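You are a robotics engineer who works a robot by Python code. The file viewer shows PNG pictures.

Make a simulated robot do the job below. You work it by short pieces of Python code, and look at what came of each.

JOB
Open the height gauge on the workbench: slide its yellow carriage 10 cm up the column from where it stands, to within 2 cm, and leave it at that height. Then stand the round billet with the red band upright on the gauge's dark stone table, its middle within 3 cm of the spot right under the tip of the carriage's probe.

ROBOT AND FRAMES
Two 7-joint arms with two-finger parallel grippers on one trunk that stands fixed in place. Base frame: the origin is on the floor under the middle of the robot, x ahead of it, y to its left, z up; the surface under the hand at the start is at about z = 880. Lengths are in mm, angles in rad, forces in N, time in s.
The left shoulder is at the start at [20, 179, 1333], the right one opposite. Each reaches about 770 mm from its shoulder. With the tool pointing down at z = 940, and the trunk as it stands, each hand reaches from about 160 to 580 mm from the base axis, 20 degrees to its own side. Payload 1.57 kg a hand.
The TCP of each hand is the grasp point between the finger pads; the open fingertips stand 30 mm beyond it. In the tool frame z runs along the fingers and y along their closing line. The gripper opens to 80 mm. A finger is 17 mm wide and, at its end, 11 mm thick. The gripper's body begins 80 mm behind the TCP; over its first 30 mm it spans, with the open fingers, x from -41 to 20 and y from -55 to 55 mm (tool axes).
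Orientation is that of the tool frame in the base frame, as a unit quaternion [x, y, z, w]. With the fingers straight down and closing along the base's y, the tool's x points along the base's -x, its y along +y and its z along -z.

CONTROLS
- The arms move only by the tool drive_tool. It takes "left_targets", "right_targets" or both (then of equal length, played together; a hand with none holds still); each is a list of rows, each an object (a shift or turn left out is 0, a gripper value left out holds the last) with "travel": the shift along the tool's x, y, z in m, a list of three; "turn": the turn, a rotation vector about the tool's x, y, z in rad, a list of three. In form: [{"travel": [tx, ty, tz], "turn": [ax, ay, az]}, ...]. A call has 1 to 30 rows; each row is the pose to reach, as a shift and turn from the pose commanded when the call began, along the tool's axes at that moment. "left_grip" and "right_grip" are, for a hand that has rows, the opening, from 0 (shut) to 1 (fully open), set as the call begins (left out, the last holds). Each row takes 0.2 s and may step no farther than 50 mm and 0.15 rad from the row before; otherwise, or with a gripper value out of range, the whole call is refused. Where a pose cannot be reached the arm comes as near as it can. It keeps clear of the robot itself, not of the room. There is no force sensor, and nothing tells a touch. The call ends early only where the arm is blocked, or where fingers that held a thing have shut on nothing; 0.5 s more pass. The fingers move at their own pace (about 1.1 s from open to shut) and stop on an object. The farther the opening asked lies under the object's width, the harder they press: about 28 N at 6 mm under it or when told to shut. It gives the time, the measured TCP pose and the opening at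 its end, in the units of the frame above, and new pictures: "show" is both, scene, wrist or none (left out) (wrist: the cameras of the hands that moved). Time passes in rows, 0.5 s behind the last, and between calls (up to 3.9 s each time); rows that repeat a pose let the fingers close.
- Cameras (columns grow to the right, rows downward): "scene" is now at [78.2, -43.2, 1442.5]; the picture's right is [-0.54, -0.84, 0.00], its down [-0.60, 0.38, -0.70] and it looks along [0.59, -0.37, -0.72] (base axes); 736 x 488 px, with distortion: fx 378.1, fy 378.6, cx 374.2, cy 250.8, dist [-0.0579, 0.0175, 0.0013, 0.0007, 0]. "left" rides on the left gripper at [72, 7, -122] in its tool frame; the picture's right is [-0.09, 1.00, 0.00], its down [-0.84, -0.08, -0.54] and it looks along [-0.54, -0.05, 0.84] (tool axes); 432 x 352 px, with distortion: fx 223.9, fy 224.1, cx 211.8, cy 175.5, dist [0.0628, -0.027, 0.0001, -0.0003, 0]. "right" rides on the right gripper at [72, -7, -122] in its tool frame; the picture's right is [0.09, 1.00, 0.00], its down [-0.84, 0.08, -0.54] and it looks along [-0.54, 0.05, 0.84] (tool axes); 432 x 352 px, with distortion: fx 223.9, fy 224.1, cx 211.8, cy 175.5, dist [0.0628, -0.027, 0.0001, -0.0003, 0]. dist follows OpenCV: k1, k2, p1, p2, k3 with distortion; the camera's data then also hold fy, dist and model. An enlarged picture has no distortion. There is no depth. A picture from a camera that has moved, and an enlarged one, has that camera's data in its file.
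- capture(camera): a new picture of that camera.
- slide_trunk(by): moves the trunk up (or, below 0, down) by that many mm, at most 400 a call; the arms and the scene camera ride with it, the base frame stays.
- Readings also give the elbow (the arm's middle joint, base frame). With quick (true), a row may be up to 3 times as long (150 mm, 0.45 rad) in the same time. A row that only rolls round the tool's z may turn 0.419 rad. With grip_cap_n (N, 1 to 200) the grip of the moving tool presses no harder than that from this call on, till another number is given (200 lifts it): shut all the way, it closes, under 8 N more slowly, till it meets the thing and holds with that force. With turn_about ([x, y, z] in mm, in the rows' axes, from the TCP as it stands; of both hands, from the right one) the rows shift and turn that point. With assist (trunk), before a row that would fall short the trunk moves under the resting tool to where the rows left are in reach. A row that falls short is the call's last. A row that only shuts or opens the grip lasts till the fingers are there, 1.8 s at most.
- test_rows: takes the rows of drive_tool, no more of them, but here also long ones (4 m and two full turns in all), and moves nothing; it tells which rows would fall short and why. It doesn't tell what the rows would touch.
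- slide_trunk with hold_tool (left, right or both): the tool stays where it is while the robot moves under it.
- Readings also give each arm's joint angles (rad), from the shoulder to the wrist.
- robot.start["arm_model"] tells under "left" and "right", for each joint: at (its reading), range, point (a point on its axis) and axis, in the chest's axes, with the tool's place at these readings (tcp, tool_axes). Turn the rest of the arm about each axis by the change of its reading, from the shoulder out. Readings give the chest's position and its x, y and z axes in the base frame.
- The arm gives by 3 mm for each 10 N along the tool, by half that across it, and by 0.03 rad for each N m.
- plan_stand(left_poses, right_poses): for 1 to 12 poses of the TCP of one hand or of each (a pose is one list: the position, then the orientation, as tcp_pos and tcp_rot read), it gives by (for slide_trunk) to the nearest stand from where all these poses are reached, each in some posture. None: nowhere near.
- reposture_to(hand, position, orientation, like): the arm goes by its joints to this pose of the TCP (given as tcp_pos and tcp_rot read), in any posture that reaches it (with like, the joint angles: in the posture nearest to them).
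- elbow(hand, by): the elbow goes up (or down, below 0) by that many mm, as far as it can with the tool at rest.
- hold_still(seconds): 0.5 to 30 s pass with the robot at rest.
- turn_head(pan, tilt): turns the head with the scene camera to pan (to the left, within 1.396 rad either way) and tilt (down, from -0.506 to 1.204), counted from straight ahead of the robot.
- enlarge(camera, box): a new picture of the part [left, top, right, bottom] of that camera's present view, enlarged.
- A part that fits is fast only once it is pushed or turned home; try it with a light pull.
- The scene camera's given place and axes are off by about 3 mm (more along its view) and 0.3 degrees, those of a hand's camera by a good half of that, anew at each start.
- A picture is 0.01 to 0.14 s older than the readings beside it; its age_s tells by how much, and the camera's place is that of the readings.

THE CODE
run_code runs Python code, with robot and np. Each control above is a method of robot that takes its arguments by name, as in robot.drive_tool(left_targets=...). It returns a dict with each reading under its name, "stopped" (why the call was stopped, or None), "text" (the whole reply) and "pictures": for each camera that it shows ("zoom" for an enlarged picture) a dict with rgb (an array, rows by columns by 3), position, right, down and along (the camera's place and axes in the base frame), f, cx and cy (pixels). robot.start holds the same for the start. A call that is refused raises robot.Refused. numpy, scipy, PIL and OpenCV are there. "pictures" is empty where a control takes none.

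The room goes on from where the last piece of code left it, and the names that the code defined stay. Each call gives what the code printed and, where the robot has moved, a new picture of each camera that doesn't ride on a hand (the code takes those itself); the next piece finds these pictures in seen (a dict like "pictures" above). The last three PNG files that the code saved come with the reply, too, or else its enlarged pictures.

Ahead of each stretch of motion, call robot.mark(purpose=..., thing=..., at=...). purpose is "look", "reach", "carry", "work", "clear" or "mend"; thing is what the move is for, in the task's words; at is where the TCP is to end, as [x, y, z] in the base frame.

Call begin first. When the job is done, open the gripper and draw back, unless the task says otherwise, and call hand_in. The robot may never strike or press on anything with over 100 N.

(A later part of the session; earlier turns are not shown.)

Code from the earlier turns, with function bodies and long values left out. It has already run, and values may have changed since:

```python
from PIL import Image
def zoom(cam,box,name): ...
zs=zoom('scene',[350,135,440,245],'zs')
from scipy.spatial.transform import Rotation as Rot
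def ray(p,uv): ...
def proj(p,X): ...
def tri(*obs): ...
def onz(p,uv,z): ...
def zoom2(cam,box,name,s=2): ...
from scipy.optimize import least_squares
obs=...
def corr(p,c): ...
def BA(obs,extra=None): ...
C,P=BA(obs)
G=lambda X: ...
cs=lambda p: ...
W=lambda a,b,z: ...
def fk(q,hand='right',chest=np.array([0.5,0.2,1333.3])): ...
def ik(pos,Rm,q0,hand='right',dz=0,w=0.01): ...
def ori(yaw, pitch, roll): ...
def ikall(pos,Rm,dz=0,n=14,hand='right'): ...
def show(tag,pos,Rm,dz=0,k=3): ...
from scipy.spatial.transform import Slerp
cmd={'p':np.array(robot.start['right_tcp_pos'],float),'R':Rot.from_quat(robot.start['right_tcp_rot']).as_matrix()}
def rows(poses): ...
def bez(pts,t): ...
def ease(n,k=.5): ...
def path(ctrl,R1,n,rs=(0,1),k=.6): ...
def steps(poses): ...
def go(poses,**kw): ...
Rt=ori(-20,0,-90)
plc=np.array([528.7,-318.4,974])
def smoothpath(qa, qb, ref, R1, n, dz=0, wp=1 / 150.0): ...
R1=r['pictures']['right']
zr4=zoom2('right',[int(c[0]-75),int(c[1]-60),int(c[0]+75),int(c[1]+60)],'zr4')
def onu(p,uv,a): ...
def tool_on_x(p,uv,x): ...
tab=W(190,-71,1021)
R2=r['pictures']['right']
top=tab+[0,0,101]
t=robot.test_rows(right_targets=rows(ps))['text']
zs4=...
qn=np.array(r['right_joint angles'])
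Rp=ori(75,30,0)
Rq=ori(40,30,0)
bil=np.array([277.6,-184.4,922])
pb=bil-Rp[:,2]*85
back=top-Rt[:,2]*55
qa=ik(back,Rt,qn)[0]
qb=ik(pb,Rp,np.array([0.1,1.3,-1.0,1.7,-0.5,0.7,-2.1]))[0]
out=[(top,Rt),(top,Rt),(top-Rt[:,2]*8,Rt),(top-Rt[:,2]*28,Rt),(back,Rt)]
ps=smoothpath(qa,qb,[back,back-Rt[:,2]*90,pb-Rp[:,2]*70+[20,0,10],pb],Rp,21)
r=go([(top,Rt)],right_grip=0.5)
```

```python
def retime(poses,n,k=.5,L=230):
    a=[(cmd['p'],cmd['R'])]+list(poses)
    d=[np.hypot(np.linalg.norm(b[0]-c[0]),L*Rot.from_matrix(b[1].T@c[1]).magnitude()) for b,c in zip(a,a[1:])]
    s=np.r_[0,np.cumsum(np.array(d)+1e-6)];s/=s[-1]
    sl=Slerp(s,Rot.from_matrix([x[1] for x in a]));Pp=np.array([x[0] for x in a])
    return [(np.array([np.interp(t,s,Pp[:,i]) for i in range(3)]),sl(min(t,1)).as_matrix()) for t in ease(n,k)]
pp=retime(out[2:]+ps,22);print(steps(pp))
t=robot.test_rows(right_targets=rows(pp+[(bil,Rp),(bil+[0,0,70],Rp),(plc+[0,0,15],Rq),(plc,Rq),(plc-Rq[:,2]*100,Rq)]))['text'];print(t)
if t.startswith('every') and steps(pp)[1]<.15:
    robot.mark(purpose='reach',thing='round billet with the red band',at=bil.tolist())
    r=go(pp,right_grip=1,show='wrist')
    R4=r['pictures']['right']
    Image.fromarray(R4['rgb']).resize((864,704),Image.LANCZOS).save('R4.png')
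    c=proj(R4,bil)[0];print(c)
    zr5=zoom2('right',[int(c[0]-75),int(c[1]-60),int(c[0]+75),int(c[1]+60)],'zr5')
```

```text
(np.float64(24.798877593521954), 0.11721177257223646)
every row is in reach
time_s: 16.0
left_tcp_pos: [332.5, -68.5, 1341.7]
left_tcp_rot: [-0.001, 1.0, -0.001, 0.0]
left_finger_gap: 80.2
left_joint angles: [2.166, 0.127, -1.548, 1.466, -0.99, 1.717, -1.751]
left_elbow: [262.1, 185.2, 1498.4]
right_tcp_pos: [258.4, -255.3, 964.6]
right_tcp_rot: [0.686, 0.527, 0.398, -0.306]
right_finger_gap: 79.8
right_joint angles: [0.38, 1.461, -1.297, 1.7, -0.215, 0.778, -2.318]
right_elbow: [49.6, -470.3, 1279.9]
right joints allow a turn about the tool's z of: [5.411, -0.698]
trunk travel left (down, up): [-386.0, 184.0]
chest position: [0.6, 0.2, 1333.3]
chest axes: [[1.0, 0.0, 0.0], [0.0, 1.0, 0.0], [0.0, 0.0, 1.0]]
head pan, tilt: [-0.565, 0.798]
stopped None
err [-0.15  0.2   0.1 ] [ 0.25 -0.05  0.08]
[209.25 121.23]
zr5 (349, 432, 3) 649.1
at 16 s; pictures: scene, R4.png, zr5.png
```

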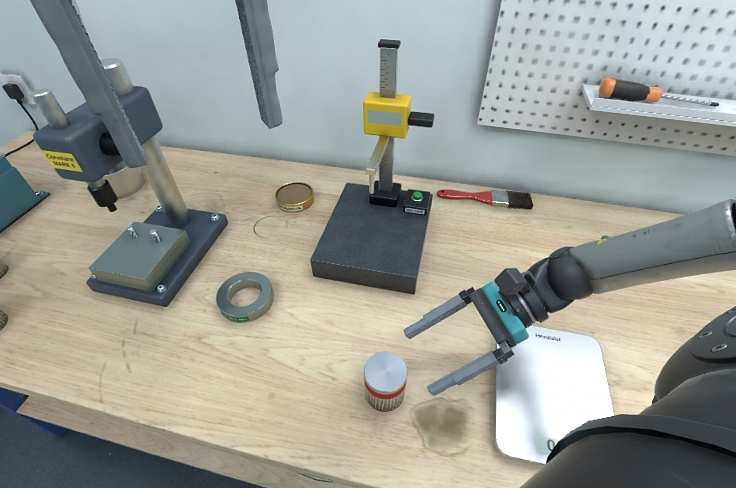

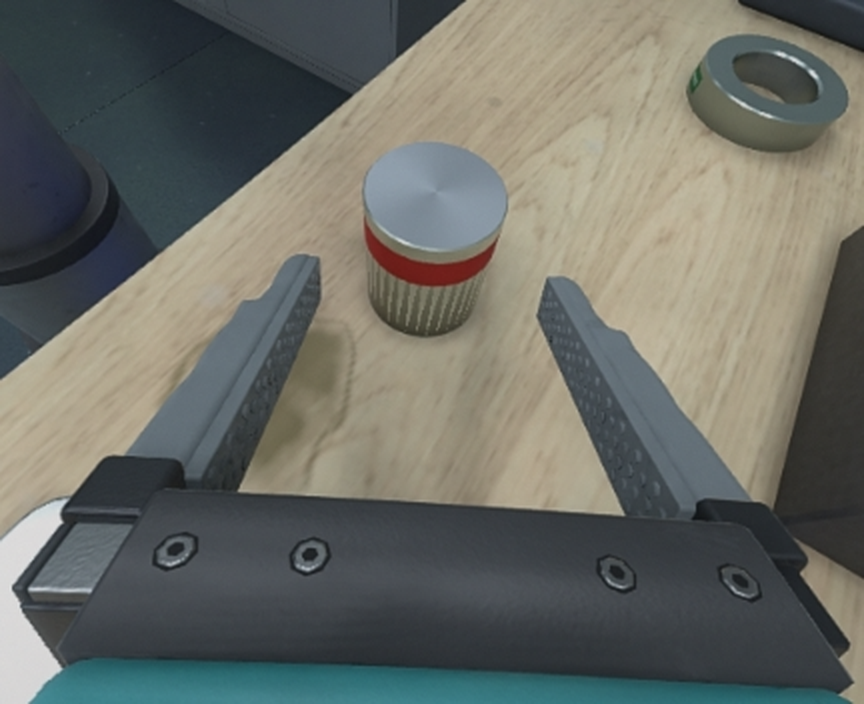

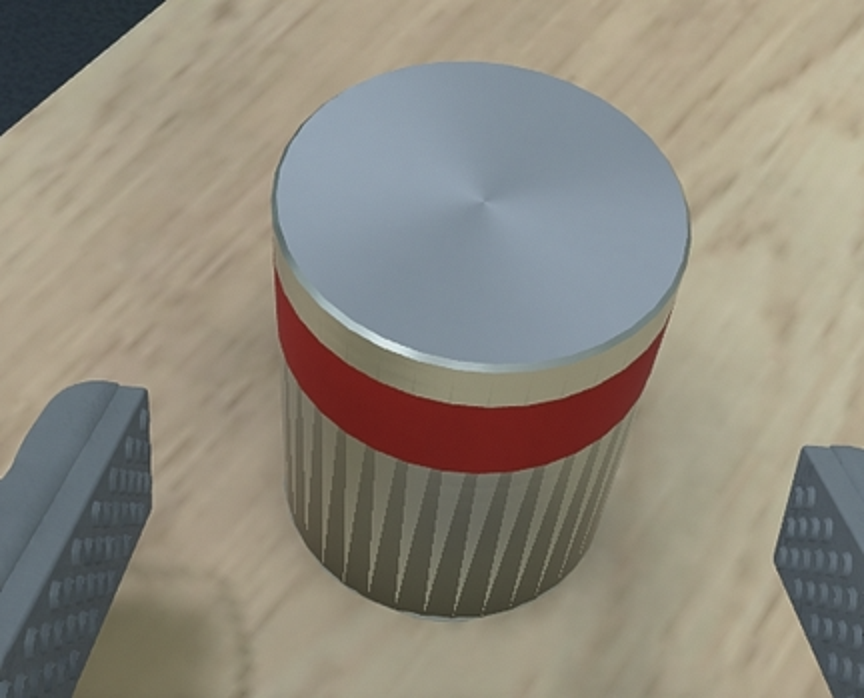

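```python
Cax=np.array([[0.0909,0.9959,0],[-0.8367,0.0764,-0.5424],[-0.5402,0.0491,0.8401]]).T
def corr_t(p,c):
    Rtool=np.stack([p['right'],p['down'],p['along']],1)@Cax.T
    return corr(p,np.r_[Rtool@c[:3],Rtool@c[3:]])
h=lambda uv:((uv[0]+.5)/2-.5,(uv[1]+.5)/2-.5)
ob={k:list(w) for k,w in obs.items()}
ob['billet'].append(('r',zr5,(486,203)))
ob['dispBR']+=[('r',zr4,(427,156)),('r',R2,h((432,185)))]
ob['dispTR']+=[('r',zr4,(597,173)),('r',R2,h((514,192)))]
ob['labTL']+=[('r',R1,h((230,168))),('r',R2,h((145,222)))]
ob['labBL']+=[('r',R1,h((199,166))),('r',R2,h((96,218)))]
ob['labTR']+=[('r',R1,h((228,279))),('r',R2,h((144,382)))]
ob['labBR']+=[('r',R1,h((197,277))),('r',R2,h((99,378)))]
names=list(ob)
def cc(k,p,C):return corr_t(p,C[k]) if k=='r' else corr(p,C[k])
def unpack(x):return dict(s=x[0:6],r=x[6:12],l=x[12:18]),dict(zip(names,x[18:].reshape(-1,3)))
def res(x):
    C,P=unpack(x);e=[]
    for k,sp,sa in(('s',3.5,.005),('r',2.5,.004),('l',2.5,.004)):e+=list(C[k][:3]/sp)+list(C[k][3:]/sa)
    for n in names:
        sg=1.5 if n.startswith(('tab','F','BR','probe')) else 0.5
        for k,p,uv in ob[n]:
            q=cc(k,p,C);e+=list((proj(q,P[n])[0]-uv)*np.linalg.norm(P[n]-q['position'])/q['f']/sg)
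    e+=[(P['FRt'][2]-P['FLt'][2]),(P['FRt'][2]-P['BRt'][2])/1.5]
    e+=[sum(tool_on_x(corr_t(R1,C['r']),h(w),20)[1] for w in[(175,550),(740,582)])/.5,sum(tool_on_x(corr_t(zr4,C['r']),w,8.5)[1] for w in[(288,487),(624,517)])/.5]
    return np.array(e)
s=least_squares(res,np.r_[np.zeros(18),np.array([P[n] for n in names]).ravel()],x_scale=np.r_[([1]*3+[.002]*3)*3,np.ones(3*len(names))])
C2,P2=unpack(s.x);print(s.cost)
for k in C2:print(k,C2[k][:3],np.degrees(C2[k][3:]))
for n in P2:print(n,P2[n],G(P2[n]))
q=corr_t(zr5,C2['r']);zt=P2['billet'][2]
print('diam',np.linalg.norm(onz(q,(272,205),zt)-onz(q,(691,232),zt)))
for zb in(876,878,880,882,884):print(zb,np.linalg.norm((onz(q,(447,620),zb)-P2['billet'])[:2]))
```

```text
19.026136400830524
s [ 0.6   2.96 -1.37] [ 0.1  -0.01  0.18]
r [-3.56 -2.72  0.74] [ 0.1  -0.06 -0.02]
l [-3.18  0.24  3.29] [ 0.01 -0.13 -0.16]
button [ 564.68 -451.26  962.7 ] [199.36 -68.44 962.7 ]
labTL [ 560.53 -418.43  944.45] [173.26 -48.09 944.45]
labBL [ 560.25 -418.5   933.29] [173.12 -48.34 933.29]
labTR [ 531.66 -446.93  944.63] [172.9  -88.66 944.63]
labBR [ 531.72 -447.27  933.13] [173.17 -88.85 933.13]
dispTR [ 581.78 -413.04 1039.71] [ 184.53  -29.29 1039.71]
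dispBR [ 581.79 -413.14 1016.06] [ 184.61  -29.35 1016.06]
dispBL [ 626.07 -369.74 1015.7 ] [ 185.4    32.65 1015.7 ]
armR [ 521.38 -319.25  990.91] [ 75.57  -5.38 990.91]
armL [ 532.3  -309.23  989.84] [ 76.24   9.43 989.84]
probe [ 533.54 -319.91  935.31] [ 84.65   2.73 935.31]
hole [ 609.6  -565.91  895.57] [ 312.06 -118.06  895.57]
FRt [ 406.64 -332.83  928.29] [  3.78 -95.91 928.29]
FLt [ 545.21 -193.5   928.2 ] [  3.79 100.59 928.2 ]
FRb [ 407.32 -334.55  877.24] [  5.48 -96.65 877.24]
BRt [ 581.16 -509.07  928.51] [251.81 -97.81 928.51]
tabOFT [ 552.24 -457.19 1026.56] [ 194.72  -81.41 1026.56]
tabIFT [ 581.03 -430.26 1026.14] [ 196.15  -42.03 1026.14]
tabOBT [ 570.46 -475.53 1026.85] [ 220.57  -81.58 1026.85]
tabOFB [ 551.98 -457.42 1014.89] [ 194.7   -81.76 1014.89]
billet [ 279.91 -184.8   948.55] [-190.46  -80.31  948.55]
diam 60.34282978248086
876 28.77417095829891
878 29.884342388974527
880 30.995393461490043
882 32.10723285757854
884 33.21978142366434
at 16 s; pictures: none, as the robot has not moved
```

```python
bil=np.array([279.7,-184.2,920])
robot.mark(purpose='reach',thing='round billet with the red band',at=bil.tolist())
r=go(path([bil-Rp[:,2]*45,bil],Rp,6))
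r=go([(bil,Rp)],right_grip=0,show='wrist')
R5=r['pictures']['right'];rg=r
Image.fromarray(R5['rgb']).resize((864,704),Image.LANCZOS).save('R5.png')
zs7=zoom('scene',[320,310,480,430],'zs7')
```

```text
time_s: 17.5
left_tcp_pos: [332.6, -68.4, 1341.7]
left_tcp_rot: [-0.001, 1.0, -0.001, 0.0]
left_finger_gap: 80.2
left_joint angles: [2.166, 0.127, -1.548, 1.466, -0.99, 1.717, -1.751]
left_elbow: [262.1, 185.2, 1498.4]
right_tcp_pos: [283.5, -183.7, 919.7]
right_tcp_rot: [0.686, 0.528, 0.397, -0.304]
right_finger_gap: 79.8
right_joint angles: [0.41, 1.237, -1.319, 1.672, -0.344, 0.6, -2.218]
right_elbow: [77.9, -447.1, 1227.0]
right joints allow a turn about the tool's z of: [5.934, -1.222]
trunk travel left (down, up): [-386.0, 184.0]
chest position: [0.6, 0.3, 1333.3]
chest axes: [[1.0, 0.0, -0.0001], [0.0, 1.0, 0.0], [0.0001, 0.0, 1.0]]
head pan, tilt: [-0.565, 0.798]
stopped None
err [ 3.8  0.5 -0.3] [-0.01 -0.12  0.1 ]
time_s: 18.7
left_tcp_pos: [332.4, -68.4, 1341.8]
left_tcp_rot: [-0.001, 1.0, -0.001, 0.0]
left_finger_gap: 80.2
left_joint angles: [2.166, 0.127, -1.548, 1.466, -0.99, 1.717, -1.751]
left_elbow: [262.1, 185.2, 1498.4]
right_tcp_pos: [281.6, -184.9, 918.9]
right_tcp_rot: [0.687, 0.528, 0.397, -0.304]
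right_finger_gap: 60.7
right_joint angles: [0.408, 1.237, -1.319, 1.674, -0.344, 0.599, -2.218]
right_elbow: [77.9, -447.1, 1227.0]
right joints allow a turn about the tool's z of: [5.934, -1.222]
trunk travel left (down, up): [-386.0, 184.0]
chest position: [0.5, 0.3, 1333.3]
chest axes: [[1.0, 0.0, 0.0], [0.0, 1.0, -0.0001], [0.0, 0.0001, 1.0]]
head pan, tilt: [-0.565, 0.798]
stopped None
err [ 1.9 -0.7 -1.1] [-0.04 -0.08  0.04]
zs7 (486, 736, 3) 1503.6
at 19 s; pictures: scene, R5.png, zs7.png
```

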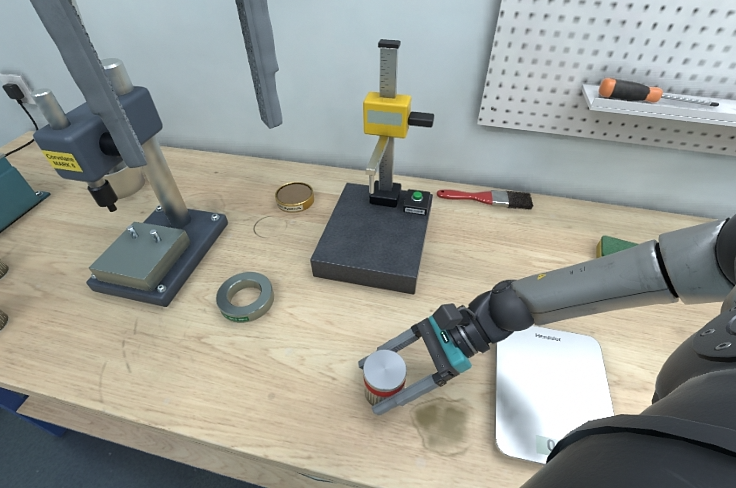

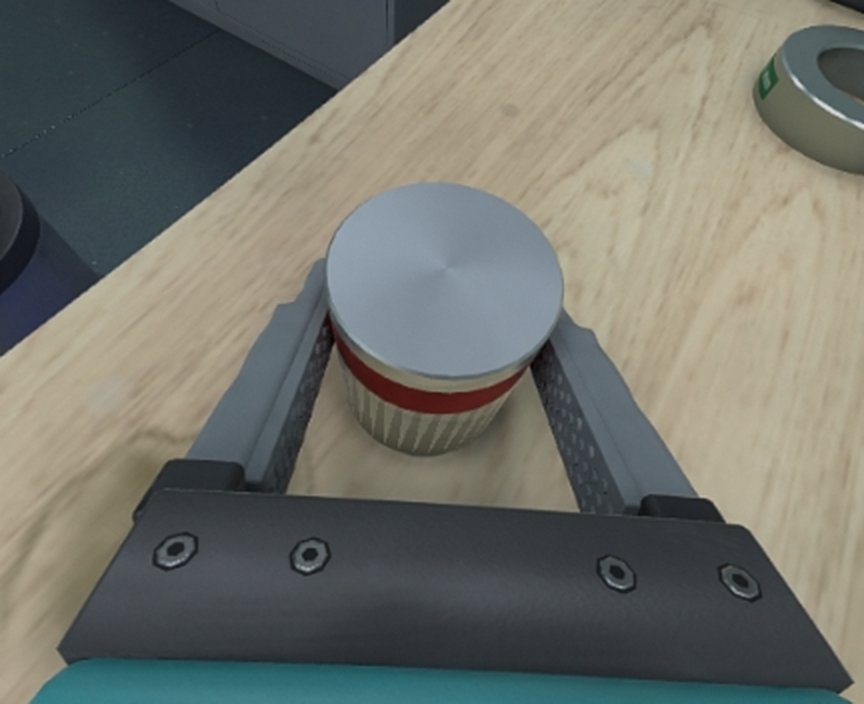

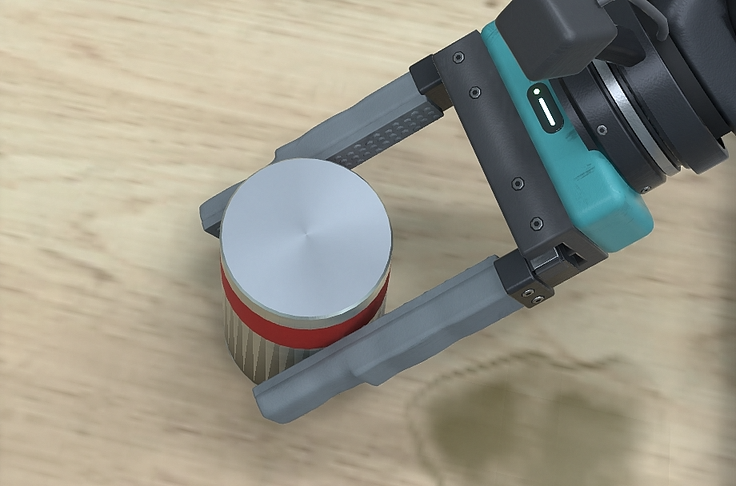

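```python
plc=np.array([533,-319.5,969.]);Rq=ori(38,30,0);Rmid=ori(44,30,0)
mid=W(10,-8,996)
pc=path([bil+[0,0,80],W(-100,-40,1008),mid],Rmid,15,rs=(.12,1))
print(steps(pc));print(np.array([G(p) for p,_ in pc]).round())
t=robot.test_rows(right_targets=rows(pc+[(plc+[0,0,15],Rq),(plc,Rq),(plc-Rq[:,2]*120,Rq)]))['text'];print(t)
if t.startswith('every'):
    robot.mark(purpose='carry',thing='round billet with the red band',at=plc.tolist())
    r=go(pc,show='wrist')
    R6=r['pictures']['right']
    Image.fromarray(R6['rgb']).resize((864,704),Image.LANCZOS).save('R6.png')
    zs8=zoom('scene',[300,120,460,300],'zs8')
```

```text
(np.float64(23.55581208550976), 0.05323077922698674)
[[-191.  -80.  928.]
 [-189.  -79.  938.]
 [-186.  -78.  950.]
 [-179.  -75.  962.]
 [-170.  -71.  973.]
 [-157.  -66.  982.]
 [-141.  -60.  990.]
 [-122.  -52.  995.]
 [-101.  -44.  998.]
 [ -79.  -37. 1000.]
 [ -57.  -29. 1000.]
 [ -36.  -22. 1000.]
 [ -17.  -16.  999.]
 [  -1.  -11.  997.]
 [  10.   -8.  996.]]
every row is in reach
time_s: 22.2
left_tcp_pos: [332.8, -68.7, 1341.7]
left_tcp_rot: [-0.001, 1.0, 0.0, 0.0]
left_finger_gap: 80.2
left_joint angles: [2.166, 0.127, -1.548, 1.466, -0.99, 1.717, -1.751]
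left_elbow: [262.1, 185.2, 1498.4]
right_tcp_pos: [474.8, -274.9, 998.2]
right_tcp_rot: [0.802, 0.323, 0.466, -0.187]
right_finger_gap: 60.7
right_joint angles: [0.71, 1.196, -1.246, 1.466, -0.408, 0.417, -1.667]
right_elbow: [115.1, -440.6, 1237.2]
right joints allow a turn about the tool's z of: [5.585, -1.745]
trunk travel left (down, up): [-386.0, 184.0]
chest position: [0.8, -0.1, 1333.3]
chest axes: [[1.0, 0.0, -0.0003], [0.0, 1.0, 0.0002], [0.0003, -0.0002, 1.0]]
head pan, tilt: [-0.565, 0.798]
stopped None
err [ 1.76 -0.02  2.2 ] [ 0.16 -0.25 -0.16]
zs8 (486, 736, 3) 1014.5
at 22 s; pictures: scene, R6.png, zs8.png
```

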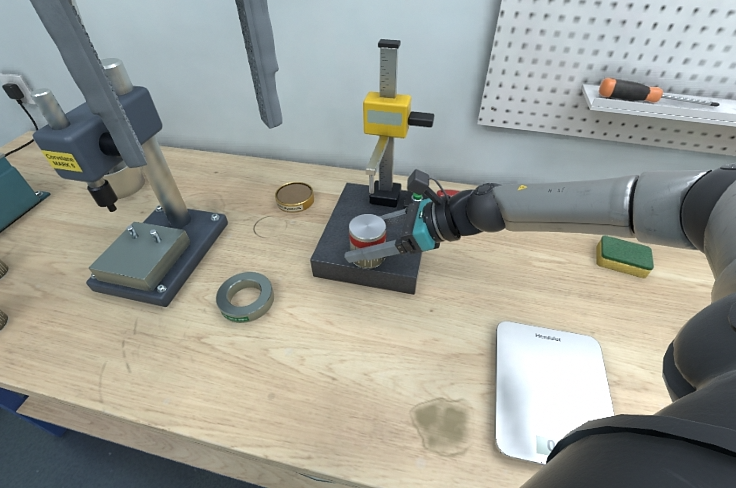

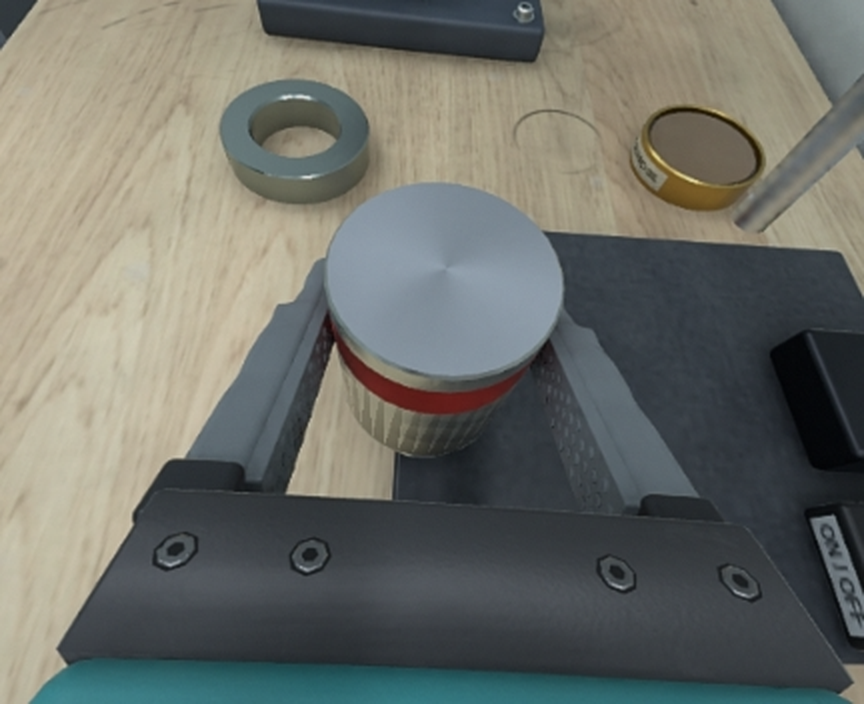

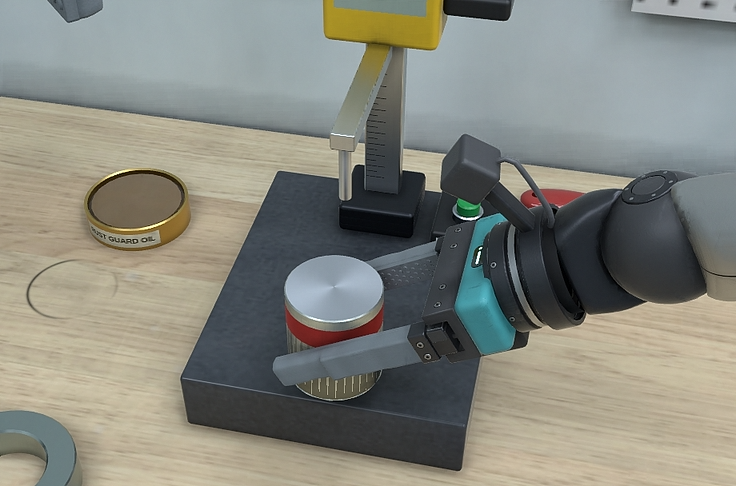

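```python
cs=lambda p:corr(p,C2['s']);cr=lambda p:corr_t(p,C2['r'])
tip,e=tri((cs(zs8),(346,198)),(cr(R6),h((748,222))));print('tip',tip,G(tip),e)
bt,e=tri((cs(zs8),(334,287)),(cr(R6),h((447,269))));print('billet top',bt,G(bt),e, bt-np.array(r['right_tcp_pos']))
print('stone far edge',[G(onz(cr(R6),h(w),928.3)) for w in[(560,232),(838,252)]],'front edge',G(onz(cr(R6),h((396,480)),928.3)))
```

```text
tip [ 530.   -318.75 1041.59] [  81.33    1.06 1041.59] [0.1 0.1]
billet top [ 474.56 -275.53 1027.37] [  11.54   -7.39 1027.37] [0.06 0.06] [-0.24 -0.63 29.17]
stone far edge [array([ 88.31, 101.3 , 928.3 ]), array([249.09, 100.16, 928.3 ])] front edge [  3.06 -40.05 928.3 ]
at 22 s; pictures: none, as the robot has not moved
```

```python
plc=np.array([530,-318.5,967.3])
pc=path([W(55,-1,982),plc+[0,0,17],plc+[0,0,12],plc],Rq,10,rs=(0,.75),k=.6)
print(steps(pc));print(np.array([G(p) for p,_ in pc]).round(1))
robot.mark(purpose='carry',thing='round billet with the red band',at=plc.tolist())
r=go(pc,show='wrist')
R7=r['pictures']['right']
Image.fromarray(R7['rgb']).resize((864,704),Image.LANCZOS).save('R7.png')
zs9=zoom('scene',[325,160,425,260],'zs9')
```

```text
(np.float64(14.729303106595296), 0.017983872612549707)
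[[ 19.9  -6.5 993.1]
 [ 33.3  -4.6 989.7]
 [ 47.6  -2.6 986.7]
 [ 60.4  -1.  984.3]
 [ 70.2   0.1 982.1]
 [ 76.4   0.8 979.7]
 [ 79.7   1.1 976.7]
 [ 80.9   1.2 973.3]
 [ 81.1   1.2 969.9]
 [ 81.2   1.2 967.3]]
time_s: 24.5
left_tcp_pos: [332.1, -68.5, 1341.9]
left_tcp_rot: [-0.001, 1.0, -0.001, 0.001]
left_finger_gap: 80.2
left_joint angles: [2.166, 0.127, -1.548, 1.464, -0.99, 1.719, -1.751]
left_elbow: [262.2, 189.0, 1496.8]
right_tcp_pos: [531.5, -318.3, 969.7]
right_tcp_rot: [0.818, 0.282, 0.474, -0.163]
right_finger_gap: 60.7
right_joint angles: [0.794, 0.986, -1.262, 1.025, -0.353, 0.557, -1.724]
right_elbow: [157.5, -405.5, 1209.8]
right joints allow a turn about the tool's z of: [5.411, -1.571]
trunk travel left (down, up): [-386.0, 184.0]
chest position: [0.1, 0.2, 1333.1]
chest axes: [[1.0, 0.0, 0.0003], [0.0, 1.0, 0.0], [-0.0003, 0.0, 1.0]]
head pan, tilt: [-0.565, 0.798]
stopped None
err [1.5 0.2 2.4] [ 0.07 -0.16  0.02]
zs9 (486, 736, 3) 1831.6
at 25 s; pictures: scene, R7.png, zs9.png
```

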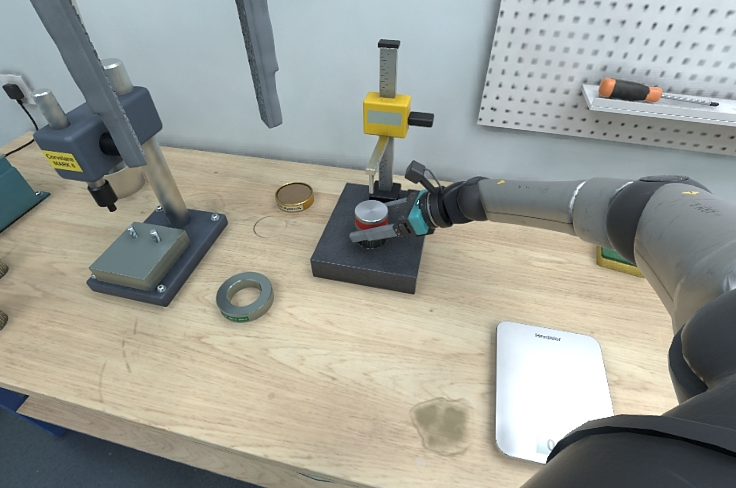

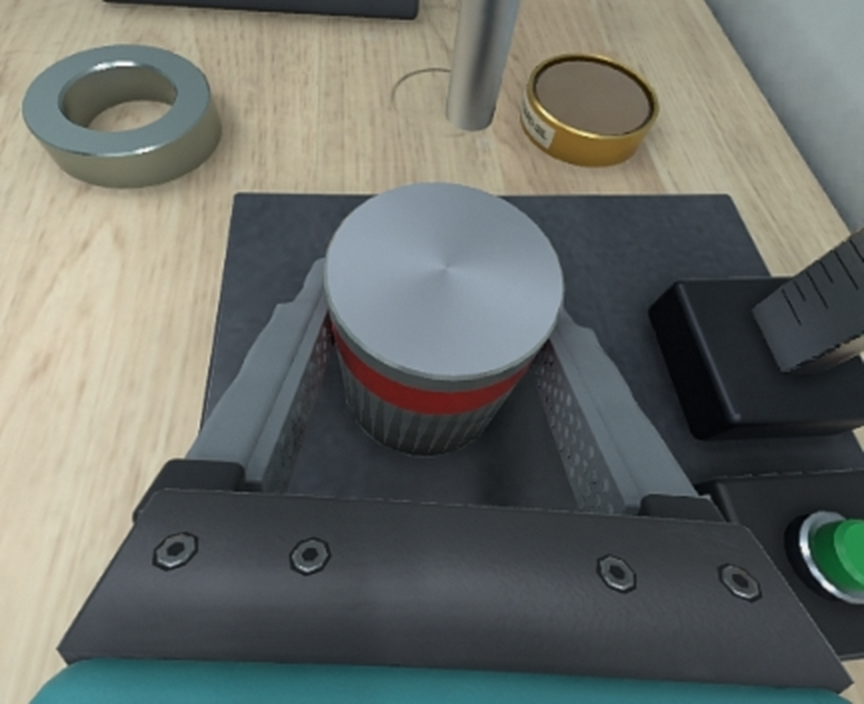

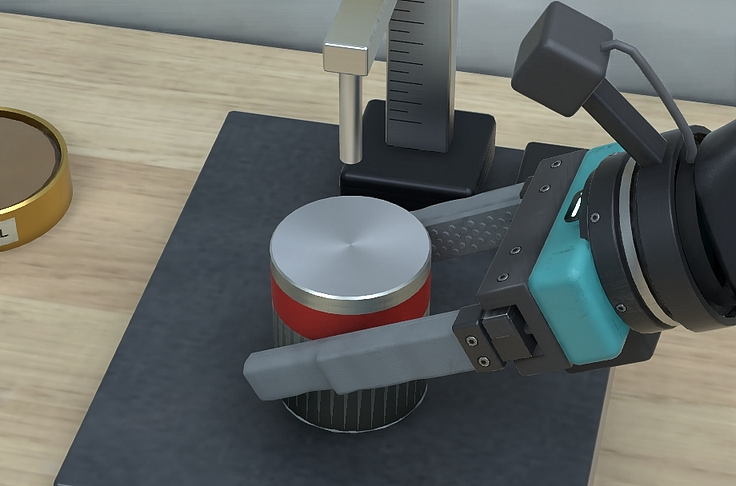

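```python
end=plc-Rq[:,2]*135
pc=path([end],Rq,8)
t=robot.test_rows(right_targets=rows(pc))['text'];print(t)
if t.startswith('every'):
    robot.mark(purpose='clear',thing='round billet with the red band',at=end.tolist())
    r=go([(plc,Rq)],right_grip=1)
    if r['right_finger_gap']>75:
        r=go(pc,show='wrist')
        R8=r['pictures']['right']
        Image.fromarray(R8['rgb']).resize((864,704),Image.LANCZOS).save('R8.png')
zs10=zoom('scene',[325,160,425,260],'zs10')
zs11=zoom('scene',[350,85,440,195],'zs11')
```

```text
every row is in reach
time_s: 25.3
left_tcp_pos: [332.4, -68.4, 1341.7]
left_tcp_rot: [-0.001, 1.0, -0.001, 0.0]
left_finger_gap: 80.2
left_joint angles: [2.166, 0.127, -1.548, 1.464, -0.99, 1.719, -1.751]
left_elbow: [262.2, 189.0, 1496.8]
right_tcp_pos: [532.5, -318.5, 968.2]
right_tcp_rot: [0.818, 0.282, 0.474, -0.163]
right_finger_gap: 79.7
right_joint angles: [0.789, 0.983, -1.258, 1.018, -0.351, 0.559, -1.73]
right_elbow: [157.2, -405.1, 1209.9]
right joints allow a turn about the tool's z of: [5.411, -1.571]
trunk travel left (down, up): [-386.0, 184.0]
chest position: [0.5, 0.2, 1333.0]
chest axes: [[1.0, 0.0, 0.0], [0.0, 1.0, 0.0], [0.0, 0.0, 1.0]]
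head pan, tilt: [-0.565, 0.798]
stopped None
err [2.5 0.  0.9] [ 0.07 -0.16  0.02]
time_s: 27.3
left_tcp_pos: [332.4, -68.4, 1341.7]
left_tcp_rot: [-0.001, 1.0, -0.001, 0.0]
left_finger_gap: 80.2
left_joint angles: [2.166, 0.127, -1.548, 1.464, -0.99, 1.719, -1.751]
left_elbow: [262.2, 189.0, 1496.8]
right_tcp_pos: [437.3, -389.5, 1034.4]
right_tcp_rot: [0.818, 0.282, 0.474, -0.163]
right_finger_gap: 79.7
right_joint angles: [0.592, 1.419, -1.143, 1.398, -0.168, 0.6, -1.817]
right_elbow: [68.7, -464.5, 1282.3]
right joints allow a turn about the tool's z of: [5.061, -1.222]
trunk travel left (down, up): [-386.0, 184.0]
chest position: [0.4, 0.3, 1333.0]
chest axes: [[1.0, 0.0, 0.0001], [0.0, 1.0, -0.0001], [-0.0001, 0.0001, 1.0]]
head pan, tilt: [-0.565, 0.798]
stopped None
err [-0.57  0.98 -0.4 ] [ 0.07 -0.16  0.02]
zs10 (486, 736, 3) 1831.6
zs11 (486, 736, 3) 1641.1
at 27 s; pictures: scene, R8.png, zs10.png, zs11.png
```

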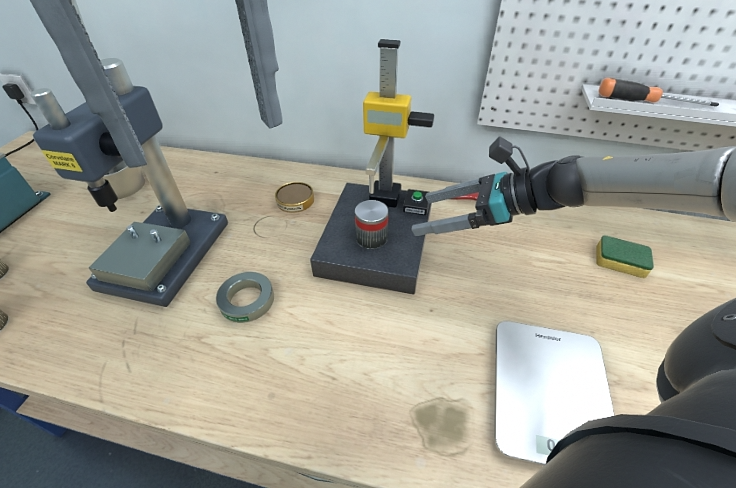

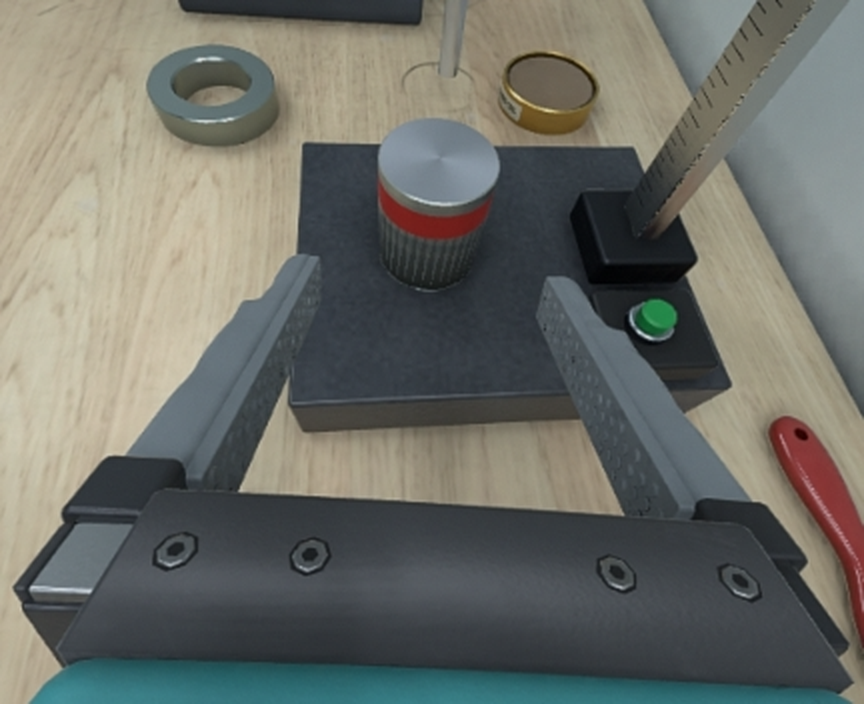

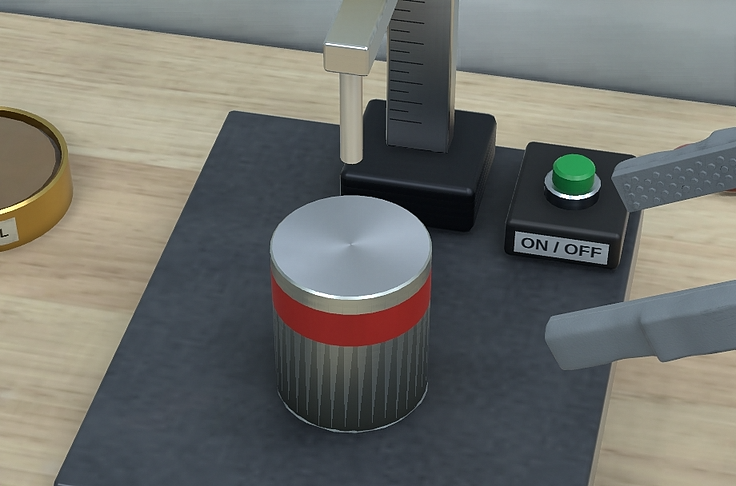

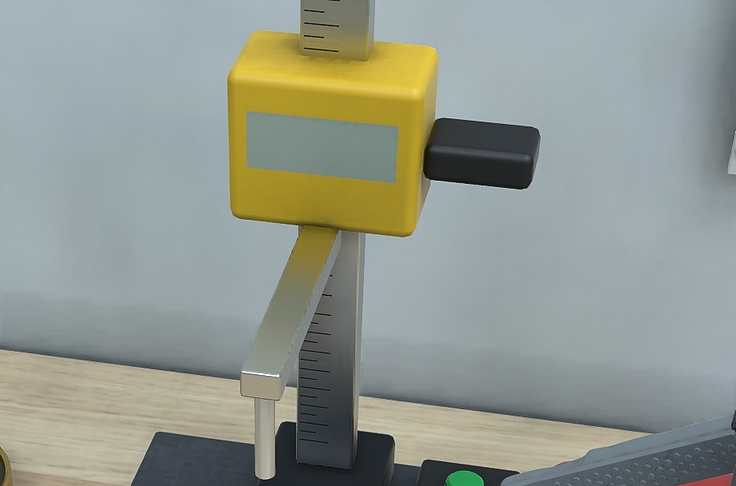

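```python
tip,e=tri((cs(zs10),(351,158)),(cr(R8),h((448,72))));bt,e2=tri((cs(zs10),(351,244)),(cr(R8),h((440,159))))
print(tip,bt,e,e2,'offset',np.linalg.norm((tip-bt)[:2]))
print('rise',onu(cs(zs11),(398,126),183)[2]-onu(cs(zs),(387,128),183)[2])
```

```text
[ 530.26 -318.07 1042.08] [ 531.86 -318.92 1000.51] [0.24 0.24] [0.56 0.56] offset 1.808911693121402
rise 101.76571051535552
at 27 s; pictures: none, as the robot has not moved
```

Request:
hand_in()

```text
Handed in.
```

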